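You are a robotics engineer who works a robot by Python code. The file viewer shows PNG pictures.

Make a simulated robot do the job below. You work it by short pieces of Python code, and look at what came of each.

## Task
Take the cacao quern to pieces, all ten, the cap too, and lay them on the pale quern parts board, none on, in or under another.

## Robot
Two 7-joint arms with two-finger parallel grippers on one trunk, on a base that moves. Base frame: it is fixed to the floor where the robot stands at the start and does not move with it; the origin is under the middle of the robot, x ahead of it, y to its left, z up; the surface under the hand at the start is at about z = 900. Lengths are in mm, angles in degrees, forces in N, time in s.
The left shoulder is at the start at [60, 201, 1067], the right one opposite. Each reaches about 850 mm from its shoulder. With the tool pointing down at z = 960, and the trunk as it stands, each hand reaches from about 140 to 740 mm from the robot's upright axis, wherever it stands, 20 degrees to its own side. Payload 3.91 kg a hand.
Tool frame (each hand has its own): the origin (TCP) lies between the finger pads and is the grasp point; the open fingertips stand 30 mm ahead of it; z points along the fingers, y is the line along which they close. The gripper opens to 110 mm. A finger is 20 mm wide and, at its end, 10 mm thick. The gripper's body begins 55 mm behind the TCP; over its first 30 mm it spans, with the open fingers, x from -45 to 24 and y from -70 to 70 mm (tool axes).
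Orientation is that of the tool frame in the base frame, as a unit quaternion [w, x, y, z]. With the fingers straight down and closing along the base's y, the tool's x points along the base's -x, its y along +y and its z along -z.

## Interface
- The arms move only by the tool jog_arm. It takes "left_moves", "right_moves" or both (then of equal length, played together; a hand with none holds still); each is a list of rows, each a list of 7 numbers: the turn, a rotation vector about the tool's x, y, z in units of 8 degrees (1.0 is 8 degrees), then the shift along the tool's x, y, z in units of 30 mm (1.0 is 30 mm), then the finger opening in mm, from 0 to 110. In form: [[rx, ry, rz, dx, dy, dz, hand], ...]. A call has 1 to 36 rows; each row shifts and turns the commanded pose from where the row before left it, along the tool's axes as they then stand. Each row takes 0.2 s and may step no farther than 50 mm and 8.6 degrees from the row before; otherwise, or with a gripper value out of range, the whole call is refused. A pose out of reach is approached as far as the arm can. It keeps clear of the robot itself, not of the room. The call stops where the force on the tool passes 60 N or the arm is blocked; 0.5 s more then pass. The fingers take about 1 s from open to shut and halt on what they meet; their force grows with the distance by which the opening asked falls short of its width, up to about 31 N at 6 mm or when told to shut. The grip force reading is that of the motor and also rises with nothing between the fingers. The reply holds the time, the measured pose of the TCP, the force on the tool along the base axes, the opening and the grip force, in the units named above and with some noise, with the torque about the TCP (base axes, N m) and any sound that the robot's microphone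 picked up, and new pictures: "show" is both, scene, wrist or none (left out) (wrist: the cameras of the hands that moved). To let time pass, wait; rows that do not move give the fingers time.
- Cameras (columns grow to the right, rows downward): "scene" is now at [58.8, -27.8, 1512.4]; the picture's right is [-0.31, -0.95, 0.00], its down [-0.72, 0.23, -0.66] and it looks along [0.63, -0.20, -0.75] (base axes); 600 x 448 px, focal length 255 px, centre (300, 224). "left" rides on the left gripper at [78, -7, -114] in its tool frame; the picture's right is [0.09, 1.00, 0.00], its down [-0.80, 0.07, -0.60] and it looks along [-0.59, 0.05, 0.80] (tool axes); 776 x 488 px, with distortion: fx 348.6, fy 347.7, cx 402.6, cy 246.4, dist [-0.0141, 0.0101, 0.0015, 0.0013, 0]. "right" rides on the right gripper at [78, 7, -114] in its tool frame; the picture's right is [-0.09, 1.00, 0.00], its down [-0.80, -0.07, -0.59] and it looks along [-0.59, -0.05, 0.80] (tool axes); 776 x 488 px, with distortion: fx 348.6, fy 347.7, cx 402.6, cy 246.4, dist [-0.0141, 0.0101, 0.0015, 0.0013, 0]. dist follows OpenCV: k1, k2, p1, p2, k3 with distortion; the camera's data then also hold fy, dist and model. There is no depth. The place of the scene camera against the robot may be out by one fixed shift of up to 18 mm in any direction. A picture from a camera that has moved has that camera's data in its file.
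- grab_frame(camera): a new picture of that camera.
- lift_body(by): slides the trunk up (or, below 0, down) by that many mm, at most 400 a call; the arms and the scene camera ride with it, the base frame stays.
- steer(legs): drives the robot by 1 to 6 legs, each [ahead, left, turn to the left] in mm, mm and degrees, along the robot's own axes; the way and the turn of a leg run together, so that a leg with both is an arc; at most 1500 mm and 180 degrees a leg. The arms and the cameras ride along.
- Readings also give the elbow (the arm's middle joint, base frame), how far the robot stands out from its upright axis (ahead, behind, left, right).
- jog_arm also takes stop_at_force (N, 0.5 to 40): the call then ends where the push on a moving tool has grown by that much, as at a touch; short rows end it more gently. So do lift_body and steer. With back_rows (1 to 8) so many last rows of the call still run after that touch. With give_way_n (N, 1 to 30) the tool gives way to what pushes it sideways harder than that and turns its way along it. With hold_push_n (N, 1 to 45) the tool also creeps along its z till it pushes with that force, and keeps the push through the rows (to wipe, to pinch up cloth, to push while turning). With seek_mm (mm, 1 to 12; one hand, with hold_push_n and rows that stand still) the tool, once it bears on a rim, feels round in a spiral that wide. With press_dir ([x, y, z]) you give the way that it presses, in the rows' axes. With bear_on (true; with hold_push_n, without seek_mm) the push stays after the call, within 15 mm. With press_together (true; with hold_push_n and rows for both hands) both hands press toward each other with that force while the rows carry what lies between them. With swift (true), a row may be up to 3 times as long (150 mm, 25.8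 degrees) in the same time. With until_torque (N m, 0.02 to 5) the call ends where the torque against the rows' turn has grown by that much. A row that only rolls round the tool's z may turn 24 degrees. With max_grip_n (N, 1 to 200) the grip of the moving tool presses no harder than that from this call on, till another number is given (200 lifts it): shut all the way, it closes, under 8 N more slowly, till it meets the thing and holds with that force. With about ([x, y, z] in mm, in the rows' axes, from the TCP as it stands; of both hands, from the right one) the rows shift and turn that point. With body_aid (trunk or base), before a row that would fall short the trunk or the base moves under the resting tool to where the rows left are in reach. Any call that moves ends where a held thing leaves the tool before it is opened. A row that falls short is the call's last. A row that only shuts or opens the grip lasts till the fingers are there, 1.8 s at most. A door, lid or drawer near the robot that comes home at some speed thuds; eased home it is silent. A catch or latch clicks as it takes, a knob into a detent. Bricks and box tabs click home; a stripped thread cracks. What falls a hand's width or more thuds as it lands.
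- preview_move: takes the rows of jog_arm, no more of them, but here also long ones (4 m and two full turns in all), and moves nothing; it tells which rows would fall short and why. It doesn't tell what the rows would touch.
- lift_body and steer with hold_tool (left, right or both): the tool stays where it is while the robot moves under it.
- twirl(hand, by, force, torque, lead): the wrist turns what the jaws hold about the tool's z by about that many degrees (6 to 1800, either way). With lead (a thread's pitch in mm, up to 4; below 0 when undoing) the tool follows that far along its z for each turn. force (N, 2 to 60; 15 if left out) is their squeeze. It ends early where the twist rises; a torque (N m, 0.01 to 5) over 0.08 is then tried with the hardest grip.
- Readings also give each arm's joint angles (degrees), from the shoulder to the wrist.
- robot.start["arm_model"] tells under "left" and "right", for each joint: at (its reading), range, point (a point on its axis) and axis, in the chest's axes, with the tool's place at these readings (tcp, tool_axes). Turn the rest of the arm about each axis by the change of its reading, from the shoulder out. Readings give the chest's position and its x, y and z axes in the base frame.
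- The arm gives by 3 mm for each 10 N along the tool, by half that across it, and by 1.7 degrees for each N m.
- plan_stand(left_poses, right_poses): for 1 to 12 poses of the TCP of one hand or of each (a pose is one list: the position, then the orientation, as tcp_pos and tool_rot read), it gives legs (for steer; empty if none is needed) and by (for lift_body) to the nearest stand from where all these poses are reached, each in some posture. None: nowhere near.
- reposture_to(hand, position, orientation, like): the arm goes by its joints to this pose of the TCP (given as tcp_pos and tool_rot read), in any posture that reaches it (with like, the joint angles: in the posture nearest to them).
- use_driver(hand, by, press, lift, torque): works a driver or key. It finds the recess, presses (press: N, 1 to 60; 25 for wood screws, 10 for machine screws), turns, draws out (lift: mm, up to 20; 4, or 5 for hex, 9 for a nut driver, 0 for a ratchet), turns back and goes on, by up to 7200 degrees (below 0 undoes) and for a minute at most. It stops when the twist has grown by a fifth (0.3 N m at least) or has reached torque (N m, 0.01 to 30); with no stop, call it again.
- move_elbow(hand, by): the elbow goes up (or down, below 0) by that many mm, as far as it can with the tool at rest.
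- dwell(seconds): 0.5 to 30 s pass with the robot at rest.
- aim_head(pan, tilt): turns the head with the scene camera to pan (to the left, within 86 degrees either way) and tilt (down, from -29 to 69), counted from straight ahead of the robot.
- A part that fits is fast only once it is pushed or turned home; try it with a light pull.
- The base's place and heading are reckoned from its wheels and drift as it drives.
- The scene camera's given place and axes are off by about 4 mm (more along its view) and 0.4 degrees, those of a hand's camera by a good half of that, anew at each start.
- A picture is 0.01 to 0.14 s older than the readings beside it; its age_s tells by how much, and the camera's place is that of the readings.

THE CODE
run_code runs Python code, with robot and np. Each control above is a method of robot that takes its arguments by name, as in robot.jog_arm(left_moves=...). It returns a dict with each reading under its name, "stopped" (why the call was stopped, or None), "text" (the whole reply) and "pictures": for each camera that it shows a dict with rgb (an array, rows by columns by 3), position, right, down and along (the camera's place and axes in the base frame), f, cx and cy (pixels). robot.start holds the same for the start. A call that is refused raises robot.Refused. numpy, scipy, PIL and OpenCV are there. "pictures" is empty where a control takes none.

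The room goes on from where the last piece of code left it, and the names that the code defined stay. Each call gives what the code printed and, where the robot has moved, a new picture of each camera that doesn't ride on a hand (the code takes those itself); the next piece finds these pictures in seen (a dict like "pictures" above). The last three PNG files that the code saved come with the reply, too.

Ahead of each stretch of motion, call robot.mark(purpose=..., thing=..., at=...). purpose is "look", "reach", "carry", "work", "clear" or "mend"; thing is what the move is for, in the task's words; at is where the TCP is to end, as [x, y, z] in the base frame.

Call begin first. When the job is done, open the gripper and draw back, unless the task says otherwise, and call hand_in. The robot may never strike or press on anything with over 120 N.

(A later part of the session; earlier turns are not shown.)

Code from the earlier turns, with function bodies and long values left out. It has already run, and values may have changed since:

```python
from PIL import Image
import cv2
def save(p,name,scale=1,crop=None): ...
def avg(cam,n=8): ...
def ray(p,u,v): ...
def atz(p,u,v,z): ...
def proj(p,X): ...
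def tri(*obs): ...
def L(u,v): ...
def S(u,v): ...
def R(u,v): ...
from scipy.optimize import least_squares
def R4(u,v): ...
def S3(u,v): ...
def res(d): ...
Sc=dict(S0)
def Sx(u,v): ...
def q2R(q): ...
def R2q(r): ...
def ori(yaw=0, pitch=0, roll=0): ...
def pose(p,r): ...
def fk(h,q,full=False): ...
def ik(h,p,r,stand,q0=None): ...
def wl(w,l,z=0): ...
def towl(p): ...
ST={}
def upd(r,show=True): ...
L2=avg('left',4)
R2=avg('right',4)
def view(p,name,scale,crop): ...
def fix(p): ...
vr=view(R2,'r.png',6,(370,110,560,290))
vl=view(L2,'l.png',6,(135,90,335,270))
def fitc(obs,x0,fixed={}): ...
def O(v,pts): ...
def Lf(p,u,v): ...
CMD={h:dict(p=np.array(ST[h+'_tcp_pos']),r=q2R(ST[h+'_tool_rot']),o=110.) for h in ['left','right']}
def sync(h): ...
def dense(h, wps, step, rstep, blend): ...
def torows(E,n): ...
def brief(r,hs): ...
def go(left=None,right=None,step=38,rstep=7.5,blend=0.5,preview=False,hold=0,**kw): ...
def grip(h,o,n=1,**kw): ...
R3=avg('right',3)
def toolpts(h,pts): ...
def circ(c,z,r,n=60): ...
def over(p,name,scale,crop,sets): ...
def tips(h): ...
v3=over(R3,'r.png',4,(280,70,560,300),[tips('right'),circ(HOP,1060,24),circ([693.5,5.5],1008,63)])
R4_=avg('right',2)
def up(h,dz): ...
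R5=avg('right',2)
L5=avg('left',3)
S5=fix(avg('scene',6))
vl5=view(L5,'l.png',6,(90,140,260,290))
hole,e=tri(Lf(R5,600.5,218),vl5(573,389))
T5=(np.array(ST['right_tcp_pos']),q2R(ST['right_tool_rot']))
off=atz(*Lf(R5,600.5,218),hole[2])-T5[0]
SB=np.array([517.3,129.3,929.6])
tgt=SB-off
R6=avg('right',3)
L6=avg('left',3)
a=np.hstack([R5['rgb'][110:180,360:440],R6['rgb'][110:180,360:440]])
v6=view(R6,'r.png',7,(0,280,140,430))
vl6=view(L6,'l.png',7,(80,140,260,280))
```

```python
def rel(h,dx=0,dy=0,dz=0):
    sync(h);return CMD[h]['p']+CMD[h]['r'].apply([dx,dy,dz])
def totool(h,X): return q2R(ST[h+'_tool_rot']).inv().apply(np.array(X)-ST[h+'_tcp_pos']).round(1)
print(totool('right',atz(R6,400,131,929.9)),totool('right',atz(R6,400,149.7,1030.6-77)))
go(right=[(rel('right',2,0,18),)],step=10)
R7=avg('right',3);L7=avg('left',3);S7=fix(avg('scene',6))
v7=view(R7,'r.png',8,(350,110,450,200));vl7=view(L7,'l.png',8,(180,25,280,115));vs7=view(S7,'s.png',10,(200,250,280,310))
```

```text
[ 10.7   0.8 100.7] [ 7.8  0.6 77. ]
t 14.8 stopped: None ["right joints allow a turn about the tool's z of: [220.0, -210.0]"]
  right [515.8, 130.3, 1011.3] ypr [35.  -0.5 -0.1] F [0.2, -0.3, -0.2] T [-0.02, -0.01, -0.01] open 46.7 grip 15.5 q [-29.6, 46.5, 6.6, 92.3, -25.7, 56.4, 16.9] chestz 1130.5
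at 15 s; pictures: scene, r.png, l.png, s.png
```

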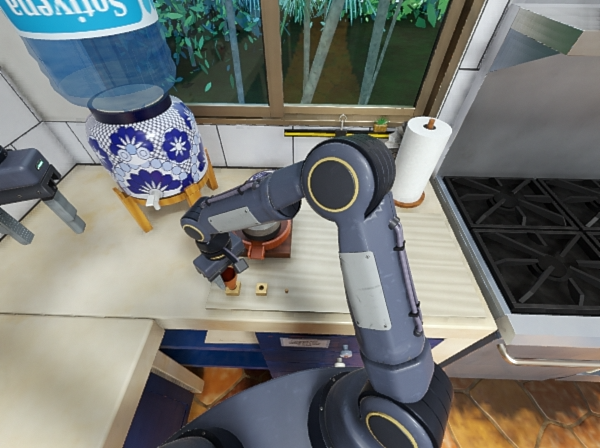

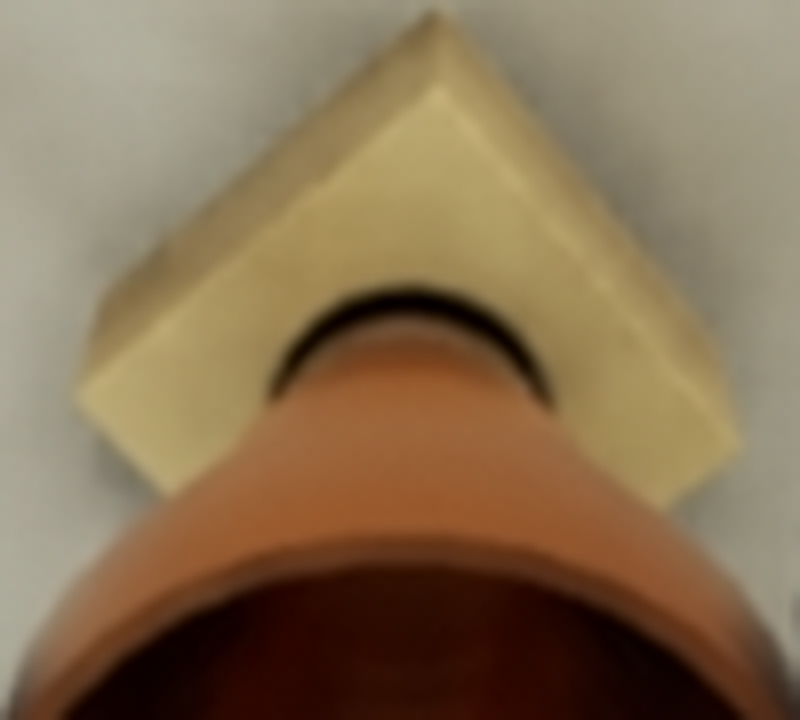

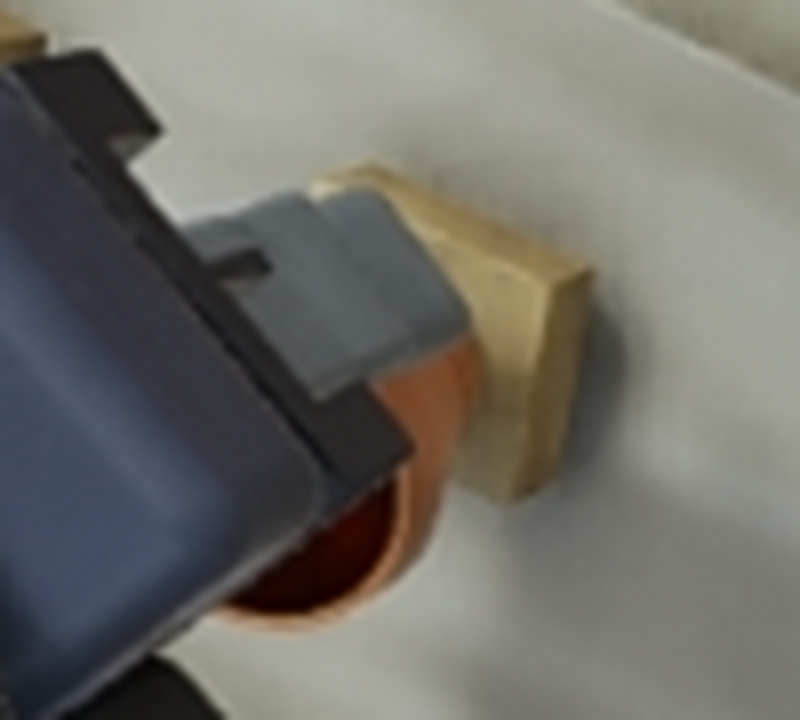

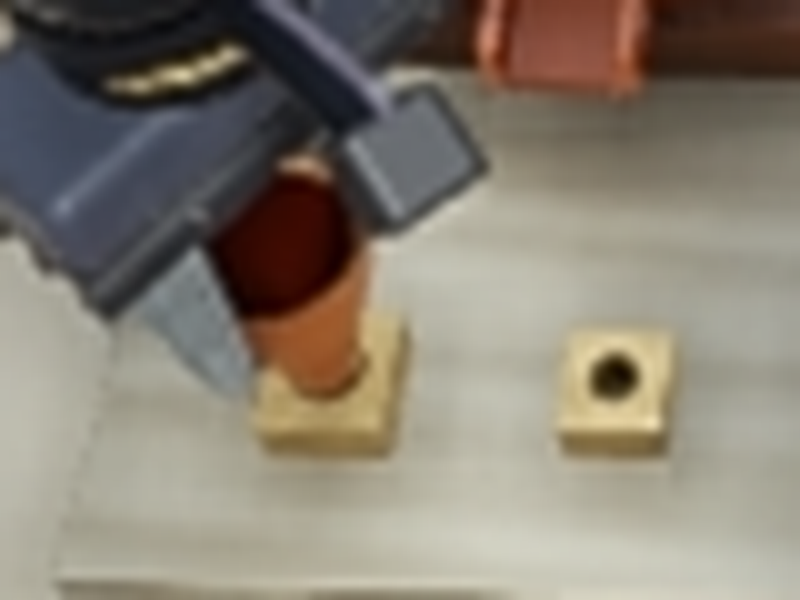

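```python
r=go(right=[(rel('right',0,0.3,0)+[0,0,-30],)],step=4,blend=0,stop_at_force=3.5)
R8=avg('right',2);v8=view(R8,'r.png',4,(300,90,500,290))
```

```text
t 16.7 stopped: stopped in row 7 (right hand): the force on the tool changed by as much as was asked; the commanded pose now lies on the row's line, as far along as the tool got ["right joints allow a turn about the tool's z of: [220.0, -210.0]", "stopped in row 7 (right hand): the force on the tool changed by as much as was asked; the commanded pose now lies on the row's line, as far along as the tool got"]
  right [515.3, 129.2, 993.6] ypr [35.2 -0.3  0.1] F [-0.3, -0.3, -0.6] T [0.01, 0.0, 0.04] open 46.7 grip 15.0 q [-29.4, 48.2, 5.9, 93.2, -26.4, 53.6, 17.4] chestz 1130.5
at 17 s; pictures: scene, r.png
```

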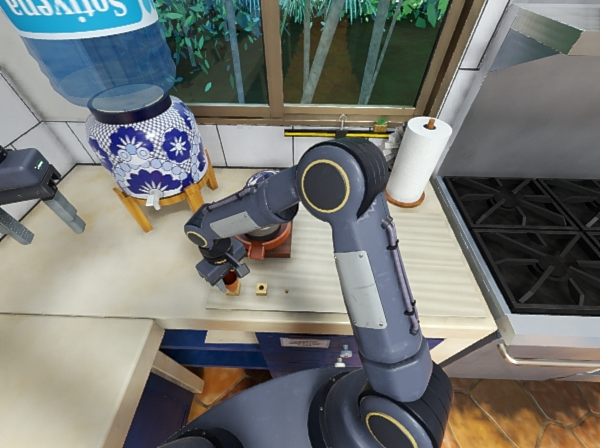

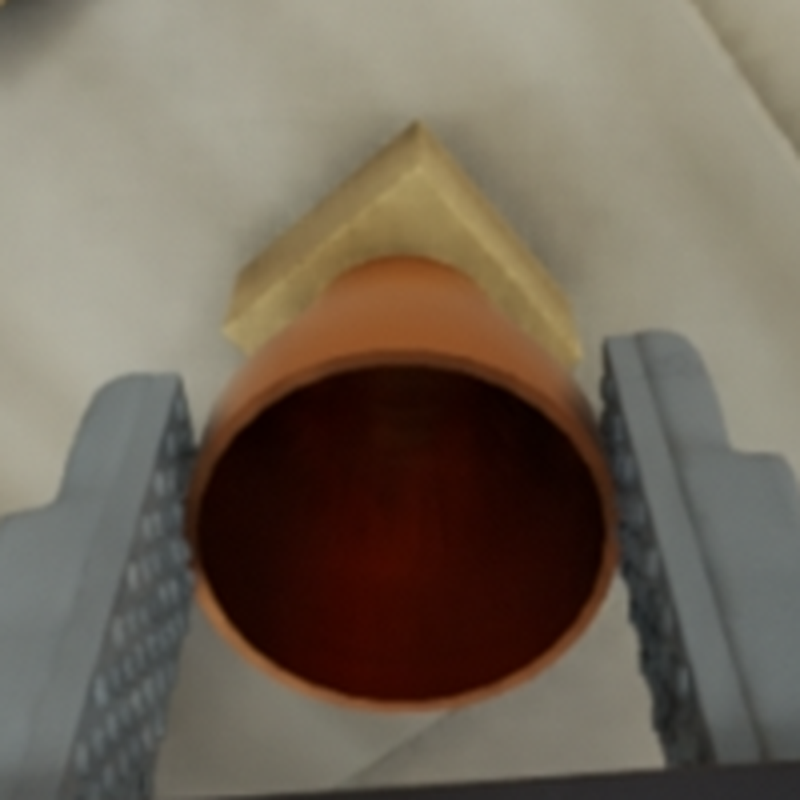

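```python
robot.mark(purpose='clear',thing='hopper of the quern',at=[515,129,1040])
grip('right',60)
CAP=np.array([711,50.])
robot.mark(purpose='reach',thing='cap',at=[711,50,1096])
go(right=[(up('right',50),),([620,85,1135],None,45),([*CAP,1138],None,40),([*CAP,1120],)])
R9=avg('right',3);L9=avg('left',3);S9=fix(avg('scene',6))
v9=over(R9,'r.png',5,(300,110,500,290),[tips('right'),circ(CAP,1081,5,20)]);vl9=view(L9,'l.png',7,(80,140,260,290))
```

```text
t 17.2 stopped: None ["right joints allow a turn about the tool's z of: [220.0, -210.0]"]
  right [516.9, 129.8, 993.8] ypr [35.2 -0.4 -0. ] F [-0.3, 0.4, -0.2] T [0.03, 0.03, -0.02] open 60.4 grip 0.0 q [-29.4, 48.3, 6.0, 93.0, -26.4, 53.8, 17.3] chestz 1130.5
t 19.7 stopped: None ["right joints allow a turn about the tool's z of: [190.0, -160.0]"]
  right [710.3, 48.1, 1120.9] ypr [35.2 -0.  -0.1] F [0.7, 0.9, -0.7] T [0.02, -0.01, 0.0] open 40.3 grip 0.0 q [-19.0, 60.8, 5.9, 35.8, -23.8, 91.3, -11.8] chestz 1130.5
at 20 s; pictures: scene, r.png, l.png
```

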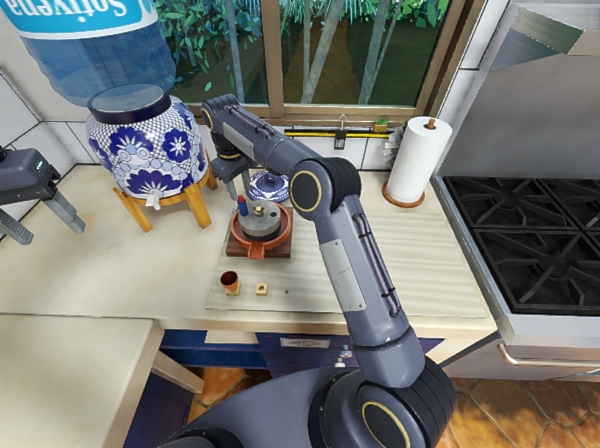

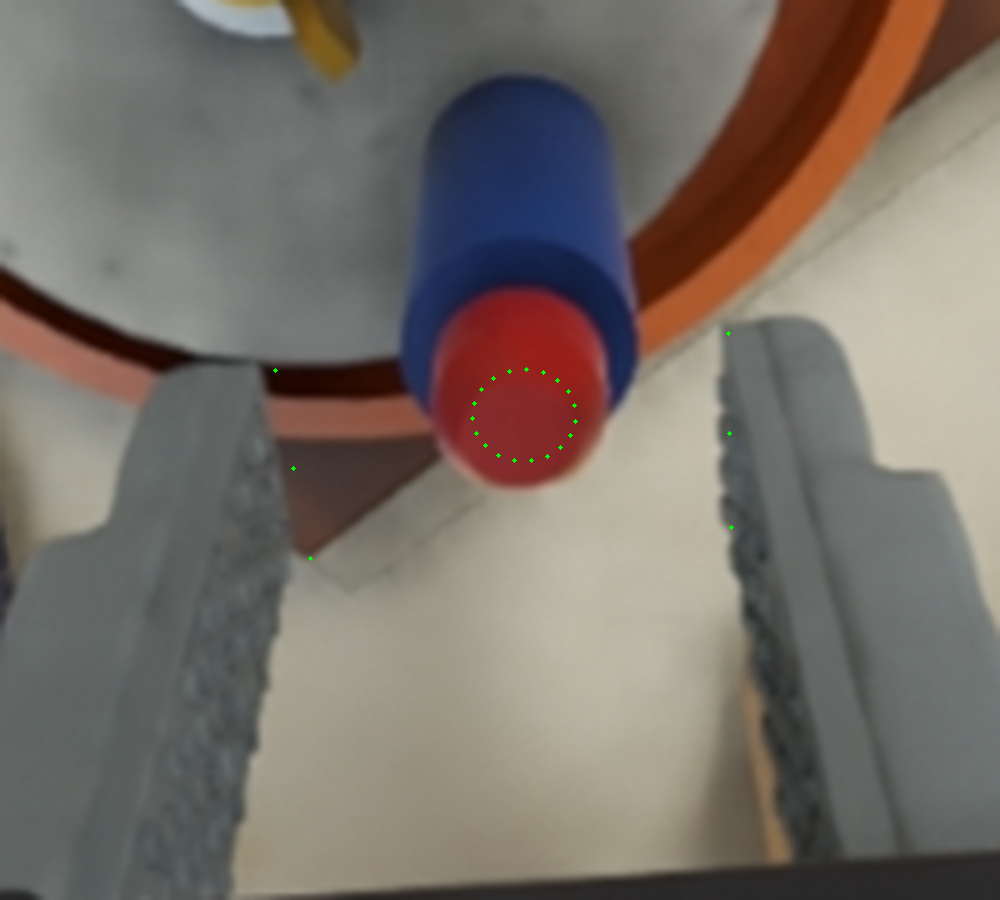

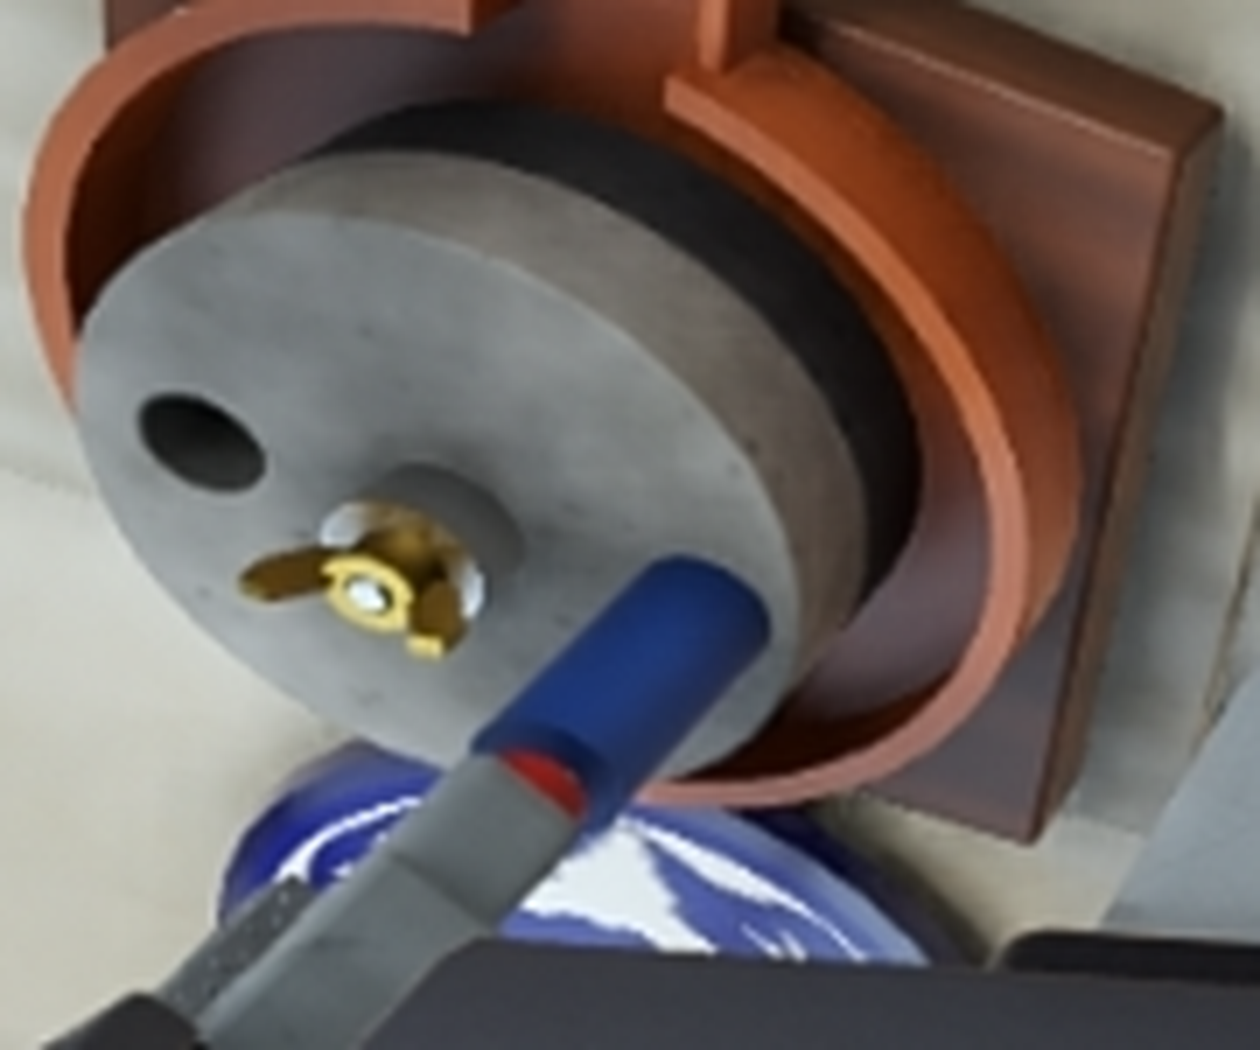

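```python
CAL={'L':np.zeros(6),'R':np.zeros(6)}
def cal(p,c,extra=0):
    q=dict(p);A=np.array([p['right'],p['down'],p['along']]).T
    q['position']=p['position']+A@c[:3]+extra;B=A@cv2.Rodrigues(np.radians(c[3:]))[0]
    q['right'],q['down'],q['along']=B.T;return q
views=[(L2,'L'),(L5,'L'),(L6,'L'),(R2,'R'),(R3,'R'),(R4_,'R'),(R5,'R'),(R6,'R'),(R7,'R'),(R9,'R')]
vid={id(p):i for i,(p,_) in enumerate(views)}
feats=dict(
 big=[Lf(L2,469,106),Lf(R2,834,104),Lf(R3,1061,52),Lf(R5,1064,46),(R6,400.3,147.3)],
 small=[Lf(R6,453.5,54),Lf(L2,372,61),Lf(R2,745,76)],
 spindle=[v6(358,670),v3(650,580),Lf(R4_,677,379),vl6(366,594),vr(581,769)],
 hole=[vl6(199,442),(R5,400.2,149),vl5(573,389)],
 baseFR=[vr(262,100),vl(228,85),Lf(R6,81,109)],
 baseFL=[vr(1060,315),vl(1103,440),vl6(1174,160),Lf(R3,883,262),Lf(R4_,924,291),Lf(R5,885,256)],
 baseBL=[vl(908,1024),vl6(1033,843),v3(545,843),v9(310,560),vr(735,928)],
 baseBR=[vr(74,788),Lf(R3,405,221),Lf(R4_,376,249),Lf(R5,404,218)],
 rimR=[vl(548,340),vr(612,295),Lf(R3,784,126),Lf(R4_,822,141),Lf(R5,787,119),Lf(R6,237,325)],
 corner=[Lf(L2,572,73),Lf(R2,934,51),Lf(R6,781,241),Lf(L6,454,69)])
tipw=toolpts('right',[[10,-20.15,30],[10,20.15,30]]);tipo=[v9(259,363),v9(722,322)]
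names=list(feats);X0=np.array([tri(*feats[n])[0] for n in names])
def ba(x):
    c={'L':x[:6],'R':x[6:12]};ex=x[12:12+3*len(views)].reshape(-1,3);X=x[12+3*len(views):].reshape(-1,3)
    V=[cal(p,c[k],e) for (p,k),e in zip(views,ex)];r=[]
    for n,Xi in zip(names,X):
        for p,u,v in feats[n]: r+=list((proj(V[vid[id(p)]],Xi)[0]-[u,v])/0.8)
    for Xi,(p,u,v) in zip(tipw,tipo): r+=list((proj(cal(p,c['R']),Xi)[0]-[u,v])/1.5)
    return np.r_[r,x[:3]/2,x[3:6]/.25,x[6:9]/2,x[9:12]/.25,ex.ravel()/0.8]
s=least_squares(ba,np.r_[np.zeros(12+3*len(views)),X0.ravel()],loss='soft_l1')
CAL={'L':s.x[:6],'R':s.x[6:12]};print(CAL,np.sqrt(np.mean(s.fun**2)));EX=s.x[12:12+3*len(views)].reshape(-1,3);print(EX.round(1))
FX=dict(zip(names,s.x[12+3*len(views):].reshape(-1,3).round(1)));print(FX)
def C(o):
    i=vid[id(o[0])];return (cal(o[0],CAL[views[i][1]],EX[i]),o[1],o[2])
print('cap top',tri(C(v9(520,440)),C(vl6(484,843)),C(vr(828,945))))
print('sleeve top',fitc([C(o) for o in O(v9,[(402,345),(520,238),(640,345),(435,275),(605,272),(612,415)])+O(vl6,[(467,752),(520,727),(585,752),(620,800)])],[711,50,1065,12]))
print('cap bottom',fitc([C(o) for o in O(v9,[(520,288),(465,308),(580,312),(440,350)])+O(vl6,[(490,755),(530,754),(565,775),(582,805)])],[711,50,1065,8]))
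print('stone',fitc([C(o) for o in O(v3,[(680,134),(500,168),(900,230),(1005,420),(640,786),(400,715),(275,500)])+O(vl6,[(75,370),(350,217),(600,320),(760,510),(800,650),(300,705),(150,560)])],[694,6,1008,63]))
```

```text
{'L': array([ 0.66383765,  0.0956308 ,  2.85494689, -0.04502978,  0.0873124 ,
        0.11086848]), 'R': array([ 0.5196911 ,  0.68761129, -1.53491396, -0.0932282 ,  0.16429954,
       -0.02528932])} 0.47361448878336987
[[ 0.2  0.2  0. ]
 [-0.3  0.2 -0.3]
 [ 0.2 -0.3  0.1]
 [ 0.1  0.6  0.1]
 [-0.3 -1.1 -0.6]
 [ 1.2  1.   0.4]
 [ 0.  -0.9 -0.1]
 [-1.  -0.1  0.5]
 [ 0.  -0.   0. ]
 [-0.1  0.1 -0. ]]
{'big': array([517.1, 131.3, 930.9]), 'small': array([490. ,  55.3, 930.6]), 'spindle': array([ 696.6,    8.2, 1031.6]), 'hole': array([ 682.1,  -32.6, 1008. ]), 'baseFR': array([570.6, -52.2, 940.7]), 'baseFL': array([637.2, 134.3, 941.5]), 'baseBL': array([822.4,  68.5, 942.4]), 'baseBR': array([ 757.3, -117.9,  938.9]), 'rimR': array([609.5,  21.8, 973.2]), 'corner': array([488.9, 215.9, 906.9])}
cap top (array([ 712.8,   52.2, 1080.7]), [0.9, 0.8, 1.6])
sleeve top (array([ 713. ,   52. , 1063.6,   12.7]), 0.34)
cap bottom (array([ 712.5,   51.9, 1066.9,    8.7]), 0.09)
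stone (array([ 696.9,    8.3, 1007.1,   64.2]), 0.93)
at 20 s; pictures: none, as the robot has not moved
```

```python
def shot(h,n=3): return cal(avg(h,n),CAL[h[0].upper()])
CAP=np.array([712.7,52.]);AX=np.array([696.7,8.2])
sync('right')
go(right=[([*CAP,1097],None,30)],step=14)
grip('right',0,max_grip_n=200)
R10=shot('right');save(R10,'a.png',4,(300,110,500,290))
robot.mark(purpose='work',thing='cap',at=[713,52,1122])
go(right=[(up('right',22),)],step=3,blend=0,stop_at_force=22)
R11=shot('right');L11=shot('left')
v11=view(R11,'r.png',4,(300,110,500,290));vl11=view(L11,'l.png',6,(60,140,260,290))
```

```text
t 21.0 stopped: None ["right joints allow a turn about the tool's z of: [190.0, -170.0]"]
  right [713.0, 52.4, 1096.5] ypr [35.2 -0.2 -0.3] F [0.5, 0.0, 0.2] T [-0.01, -0.02, 0.04] open 30.5 grip 0.2 q [-18.6, 62.0, 5.7, 37.9, -23.8, 88.2, -11.1] chestz 1130.5
t 21.7 stopped: None ["right joints allow a turn about the tool's z of: [190.0, -170.0]"]
  right [713.0, 52.1, 1096.6] ypr [35.2  0.2  0.2] F [-0.4, -0.2, -1.1] T [0.01, 0.02, -0.01] open 16.9 grip 31.4 q [-18.4, 61.8, 5.9, 38.3, -23.6, 87.8, -11.2] chestz 1130.7
t 23.8 stopped: None ["right joints allow a turn about the tool's z of: [190.0, -160.0]"]
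  right [711.0, 51.5, 1118.7] ypr [35.2  0.2  0.2] F [0.9, 0.6, -0.7] T [0.03, -0.02, 0.0] open 16.8 grip 31.7 q [-19.2, 61.6, 5.8, 34.8, -23.5, 91.4, -11.8] chestz 1130.7
at 24 s; pictures: scene, a.png, r.png, l.png
```

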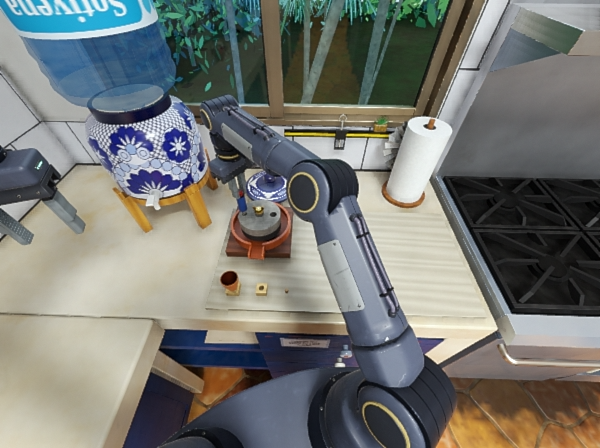

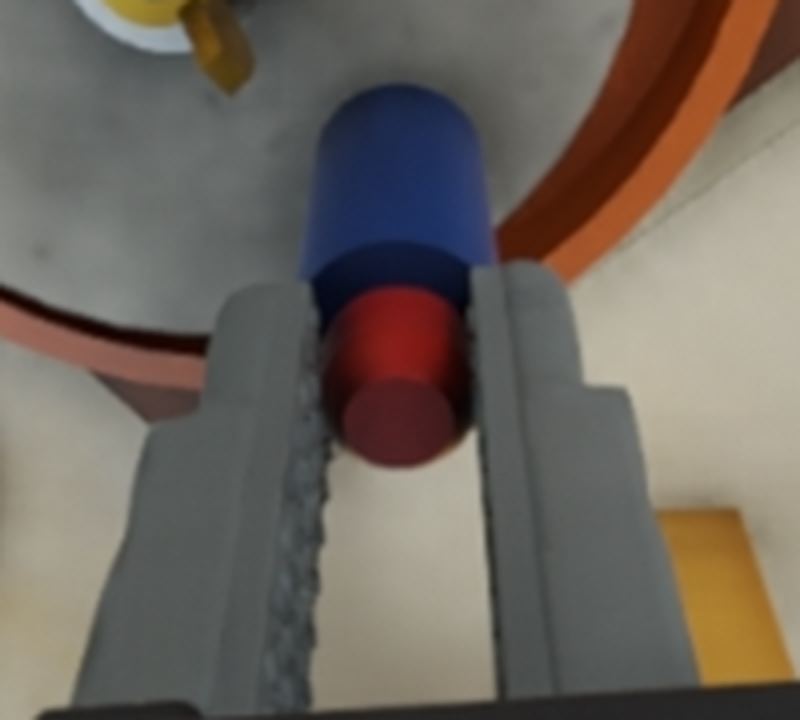

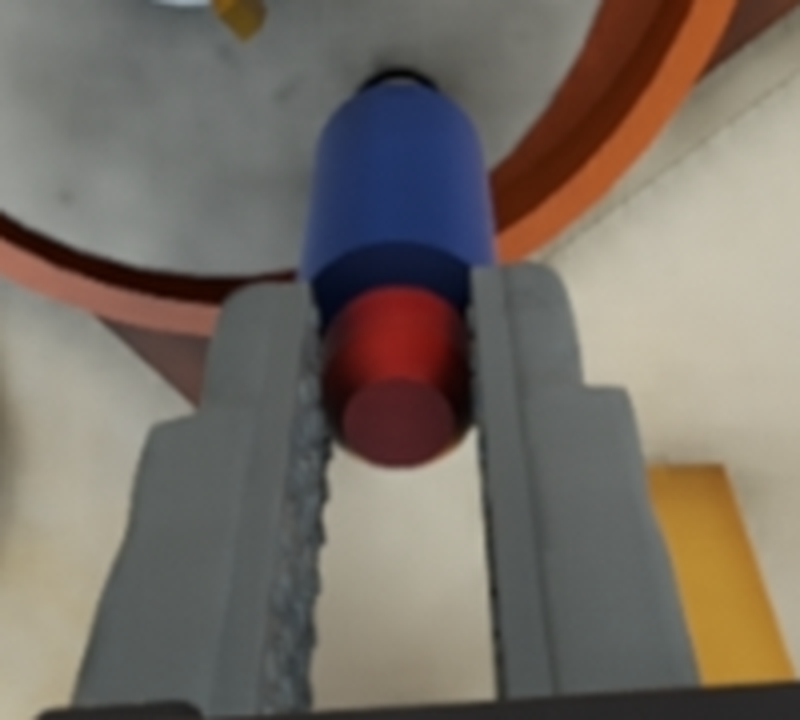

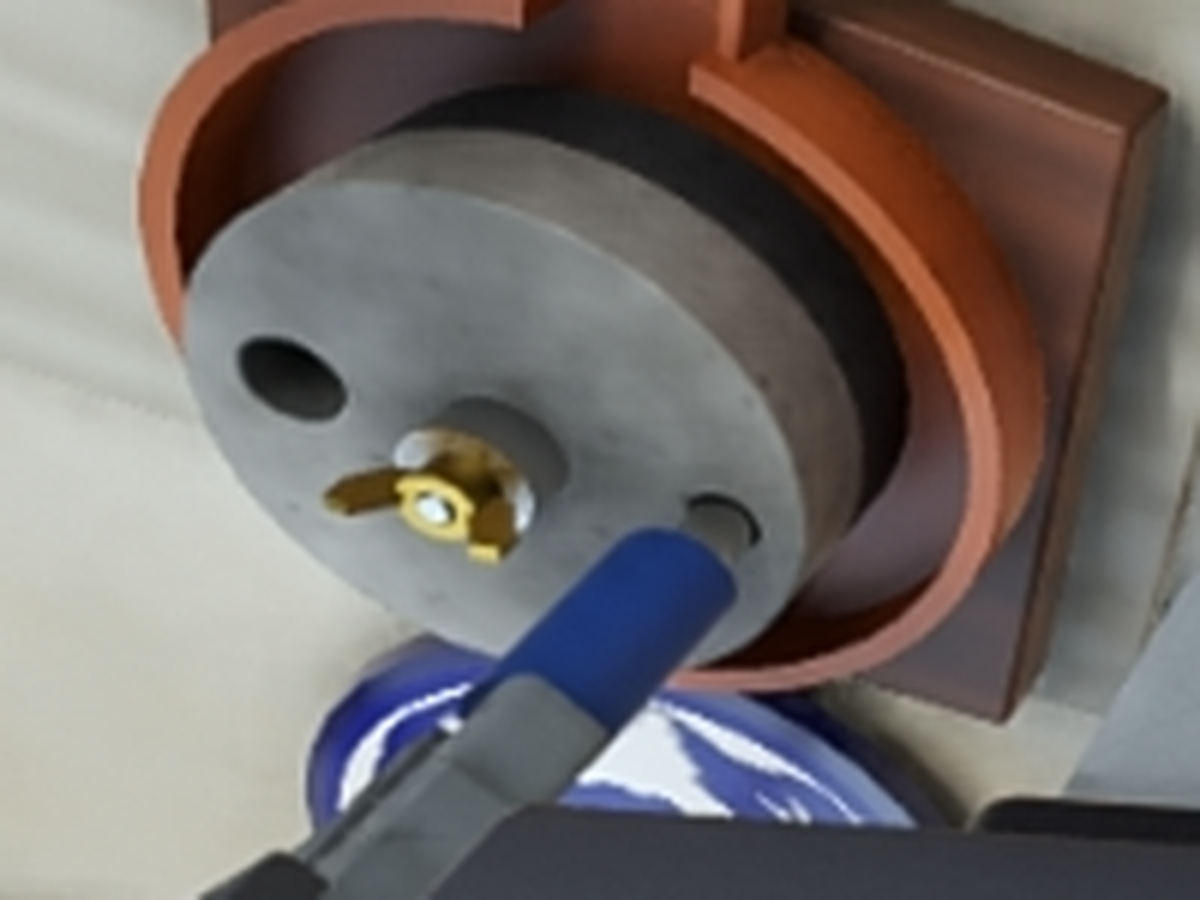

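```python
print('wing tips',tri(C(v6(515,848)),C(vl6(441,650))),tri(C(v6(15,665)),C(vl6(238,582))))
print('collar top',fitc([C(o) for o in O(v6,[(265,492),(350,456),(480,476),(600,545),(652,610),(620,648)])+O(vl6,[(317,535),(370,502),(440,530),(481,590)])],[697,8,1020,14]))
print('hub top',fitc([C(o) for o in O(v6,[(275,610),(350,610),(430,640),(478,690),(400,728),(300,700)])+O(vl6,[(322,572),(365,556),(410,595),(380,631),(335,612)])],[697,8,1030,8]))
print('joint',fitc([C(o) for o in O(vl6,[(490,162),(650,230),(800,380),(863,540)])+O(vr,[(590,396),(450,428),(700,430)])+[Lf(R6,100,340),Lf(R6,200,362),Lf(R6,280,415)]],[697,8,977,64],{0:696.9,1:8.3,3:64.2}))
S11=fix(avg('scene',6));vs11=view(S11,'s.png',5,(60,70,300,270));save(R11,'r.png',1.5);save(L11,'l.png',1.5)
```

```text
wing tips (array([ 702.9,   23.9, 1039.2]), [0.3, 0.3]) (array([ 690.3,   -7.6, 1039.6]), [0.1, 0.1])
collar top (array([ 697.1,    7.8, 1021.5,   14.1]), 0.36)
hub top (array([ 697.2,    7.6, 1031.2,    8.5]), 0.42)
joint (array([696.9,   8.3, 977.1,  64.2]), 0.99)
at 24 s; pictures: s.png, r.png, l.png
```

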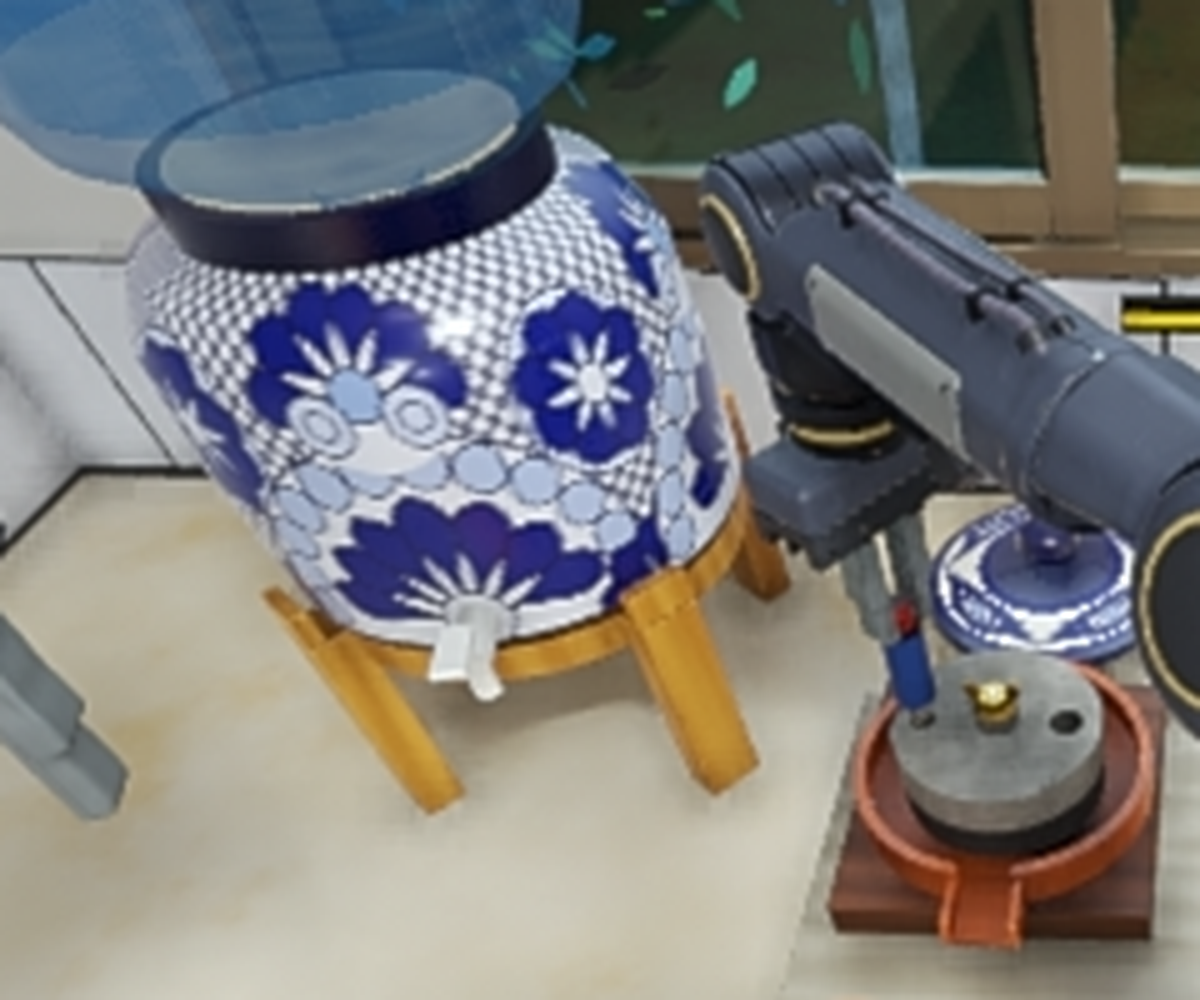

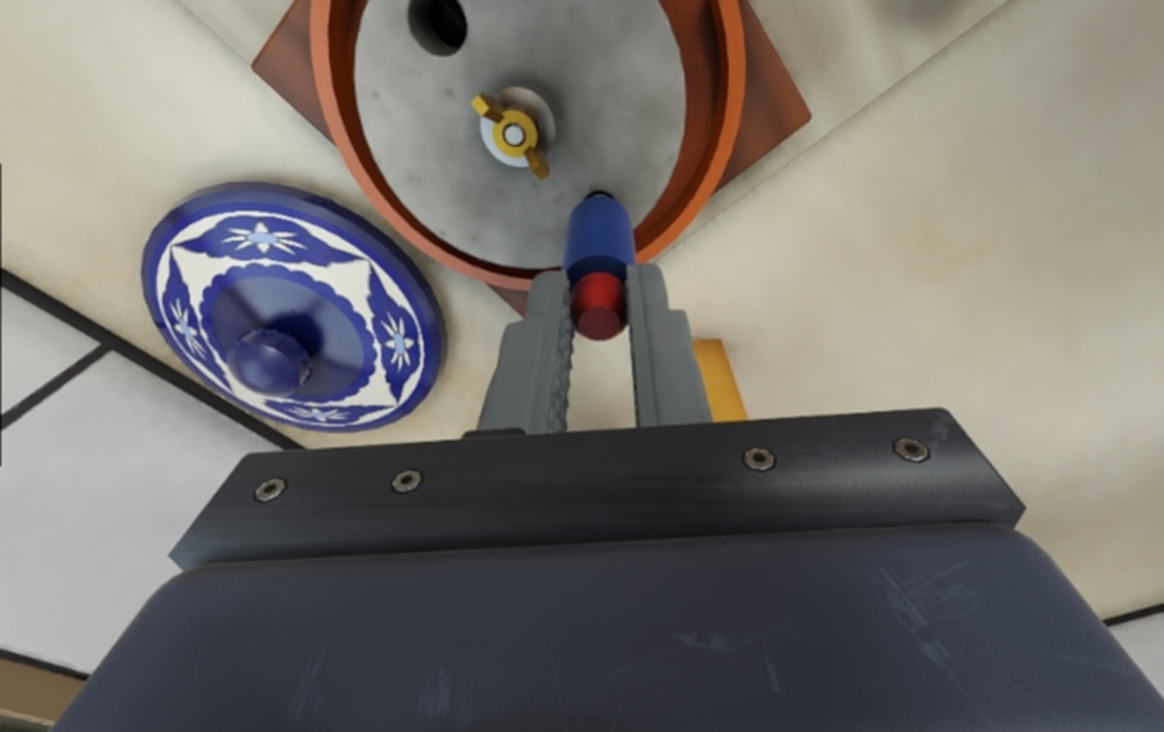

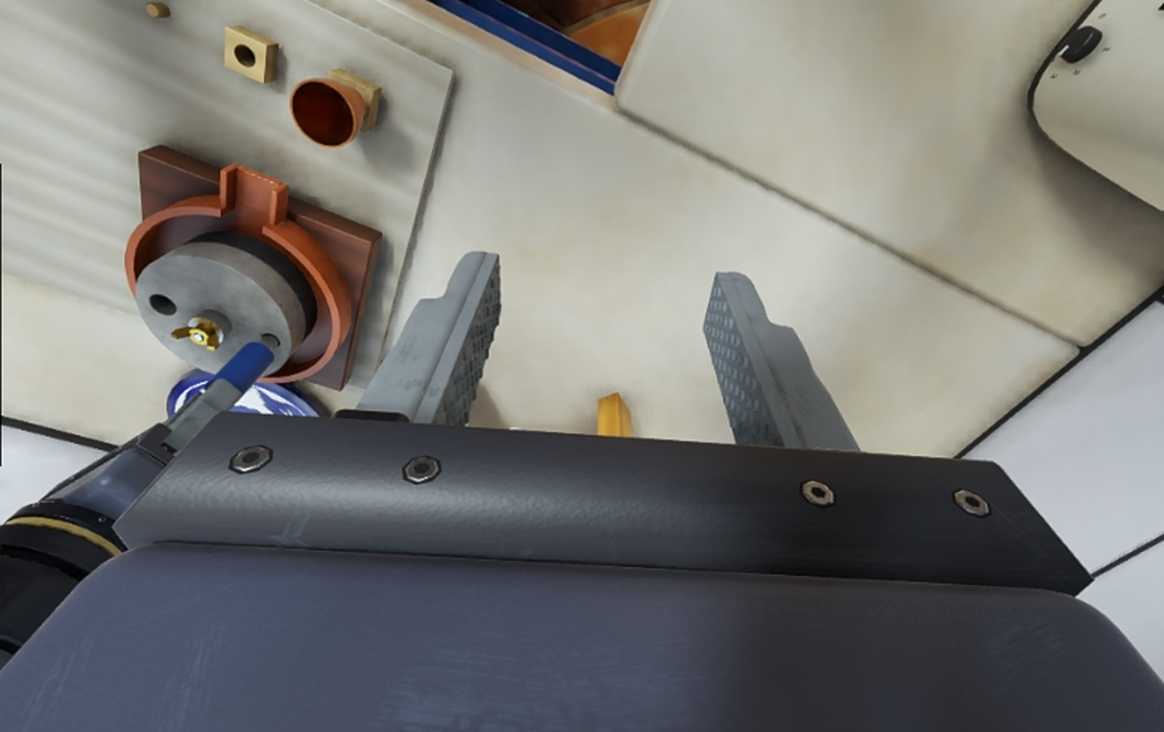

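```python
f=[atz(*vs11(*p),900) for p in[(715,795),(432,812),(772,600)]];print(np.round(f))
print('tap',tri(vs11(487,692),Lf(R2,1017,412)),tri(vs11(445,675),Lf(R2,1075,415)),'leg top',tri(vs11(650,585),(Sc,375/2.5,395/2.5)))
OL=ori(-55,75);dL=OL.apply([0,0,1]);GL=np.array([*CAP,1043])-21*dL;print(GL)
stand=(84.3,93.1,0,1130.7)
q,e=ik('left',GL,OL,stand,ST['left_joint angles']);print(q,e,(np.array(fk('left',q,True)[2])+[84.3,93.1,1130.7]).round(0))
sync('left')
go(left=[(GL-110*dL+[0,0,25],OL,46),(GL-35*dL,),(GL,)],preview=True)
```

```text
[[790. 202. 900.]
 [834. 390. 900.]
 [988. 144. 900.]]
tap (array([ 767.3,  291.3, 1051.6]), [0.3, 0.3]) (array([ 727.9,  290.8, 1101.5]), [1.1, 1.1]) leg top (array([ 806.3,  188.8, 1077.3]), [1.7, 1.7])
[ 701.06532184   68.61604242 1048.43519995]
[ 16.  58.  33.  92. -78. -19.  14.] 0.0 [[ 143.  239.  980.]
 [ 143.  295. 1131.]
 [ 225.  335. 1174.]
 [ 418.  430. 1273.]
 [ 473.  367. 1218.]
 [ 589.  232. 1103.]
 [ 629.  177. 1085.]]
18 rows: every row is in reach
at 24 s; pictures: scene
```

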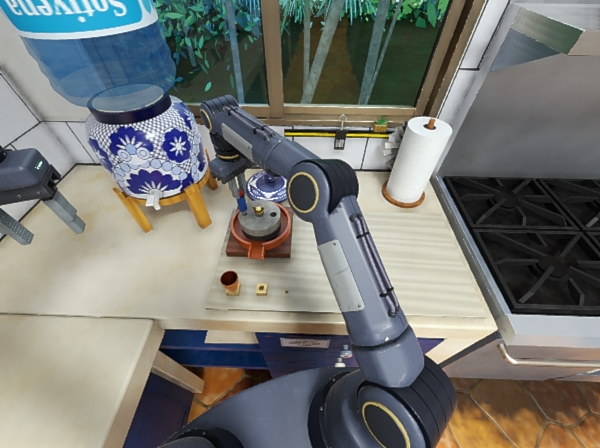

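```python
robot.mark(purpose='work',thing='handle of the quern',at=[713,52,1097])
go(right=[(up('right',-22)+[0.8,0.3,0],)],step=5,blend=0,stop_at_force=5)
robot.mark(purpose='reach',thing='handle grip of the quern',at=[float(x) for x in GL])
sync('left')
go(left=[(GL-110*dL+[0,0,25],OL,46),(GL-35*dL,)])
L12=shot('left');R12=shot('right');over(L12,'l.png',1.5,(0,0,776,488),[tips('left'),circ(CAP,1063.6,12.7,20),circ(CAP,1007.5,12.7,20)]);save(R12,'r.png',1.5)
```

```text
t 25.8 stopped: None ["right joints allow a turn about the tool's z of: [190.0, -170.0]"]
  right [712.9, 52.9, 1095.8] ypr [35.1  0.3 -0.1] F [0.1, -0.7, 3.0] T [-0.01, -0.14, 0.01] open 16.8 grip 30.9 q [-18.5, 61.6, 5.7, 38.6, -23.6, 87.5, -11.1] chestz 1130.8
t 29.6 stopped: None ["left joints allow a turn about the tool's z of: [10.0, -360.0]"]
  left [681.1, 95.4, 1058.0] ypr [-53.7  75.1  -1.4] F [0.7, -0.8, 0.1] T [0.02, -0.02, -0.01] open 44.9 grip 0.0 q [23.4, 55.2, 38.8, 98.5, 100.3, 17.1, -167.5] chestz 1130.5
at 30 s; pictures: scene, l.png, r.png
```

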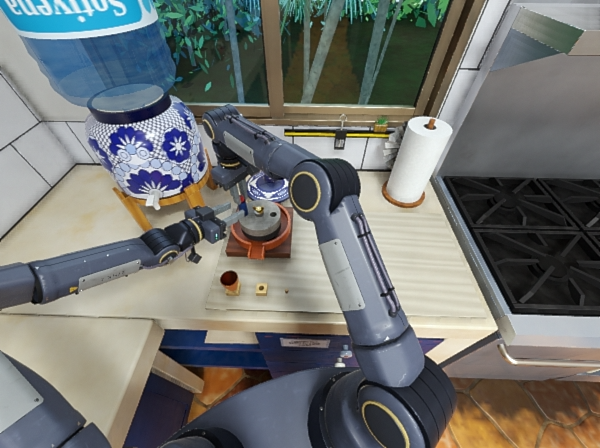

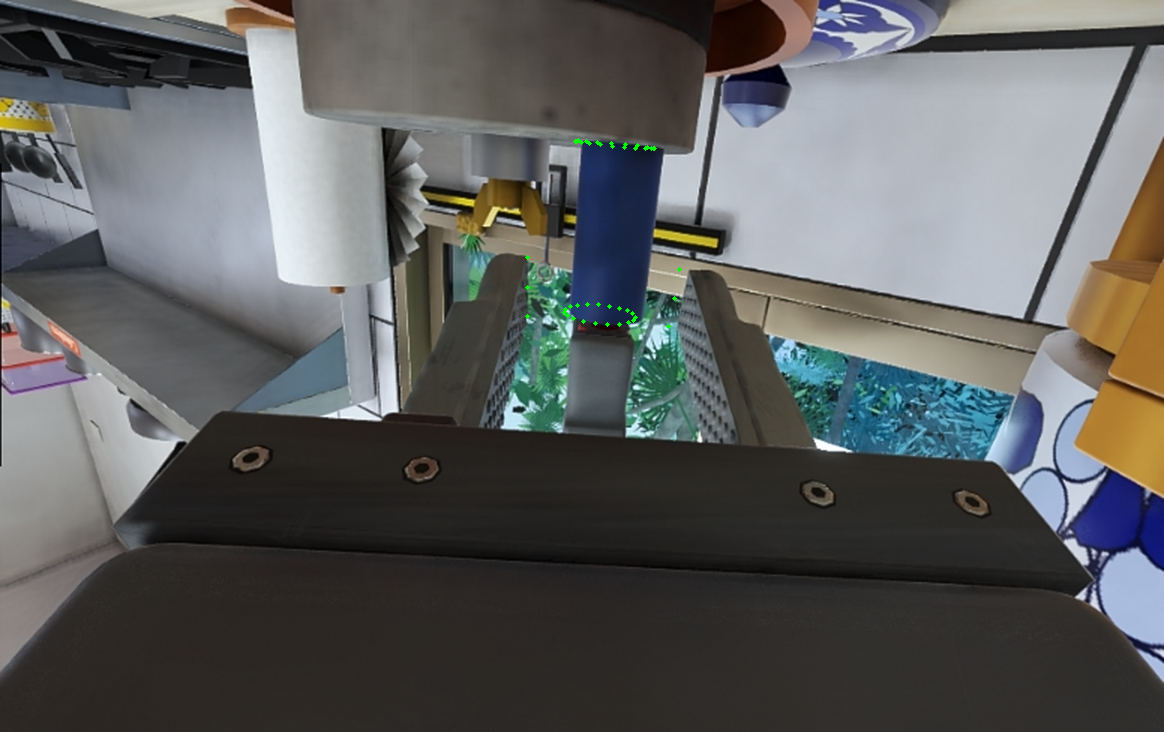

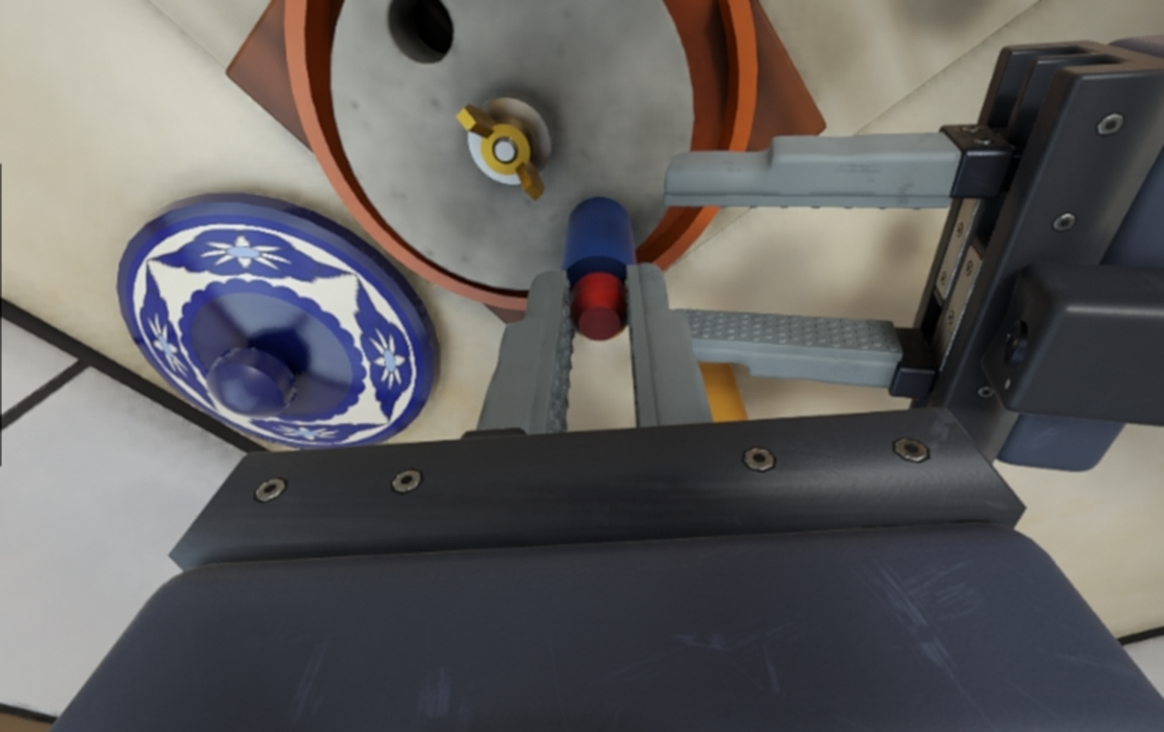

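```python
sync('left');OLm=CMD['left']['r']
GL2=np.array([*CAP,1043])-21*OLm.apply([0,0,1])+OLm.apply([0,0.8,0])
go(left=[(GL2,None,40)],step=14,preview=True)
go(left=[(GL2,None,40)],step=14)
grip('left',0,max_grip_n=200)
print(ST['right_ft_force'])
R13=shot('right');save(R13,'a.png',1.5)
robot.mark(purpose='work',thing='cap',at=[713,52,1116])
go(right=[(up('right',20),)],step=3,blend=0,stop_at_force=28)
print(ST['left_ft_force'],ST['left_tcp_pos'])
L14=shot('left');R14=shot('right');save(L14,'l.png',4,(280,60,520,300));save(R14,'r.png',4,(300,90,520,290))
```

```text
5 rows: every row is in reach
t 31.0 stopped: None ["left joints allow a turn about the tool's z of: [10.0, -360.0]"]
  left [701.6, 69.7, 1048.2] ypr [-54.8  74.7  -0.3] F [0.2, -0.5, 0.1] T [0.01, 0.01, -0.01] open 42.0 grip 0.0 q [17.1, 58.2, 34.7, 92.7, 101.6, 17.5, -166.7] chestz 1132.2
t 32.0 stopped: None ["left joints allow a turn about the tool's z of: [10.0, -360.0]"]
  left [701.7, 69.7, 1048.2] ypr [-55.4  74.9   0.5] F [-0.2, -0.7, -0.1] T [0.0, 0.02, 0.02] open 24.7 grip 31.1 q [17.1, 58.3, 34.6, 92.7, 101.8, 17.8, -167.1] chestz 1132.2
[0.5, 0.0, 2.4]
t 33.8 stopped: None ["right joints allow a turn about the tool's z of: [190.0, -160.0]", 'heard: pop']
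  right [713.0, 51.7, 1115.3] ypr [35.2  0.1  0.2] F [0.1, -0.4, 0.1] T [0.01, 0.02, 0.02] open 16.8 grip 31.3 q [-19.2, 61.3, 5.7, 35.8, -23.3, 90.7, -11.7] chestz 1132.2
[0.4, -0.2, 0.3] [701.2, 69.6, 1048.0]
at 34 s; pictures: scene, a.png, l.png, r.png
```

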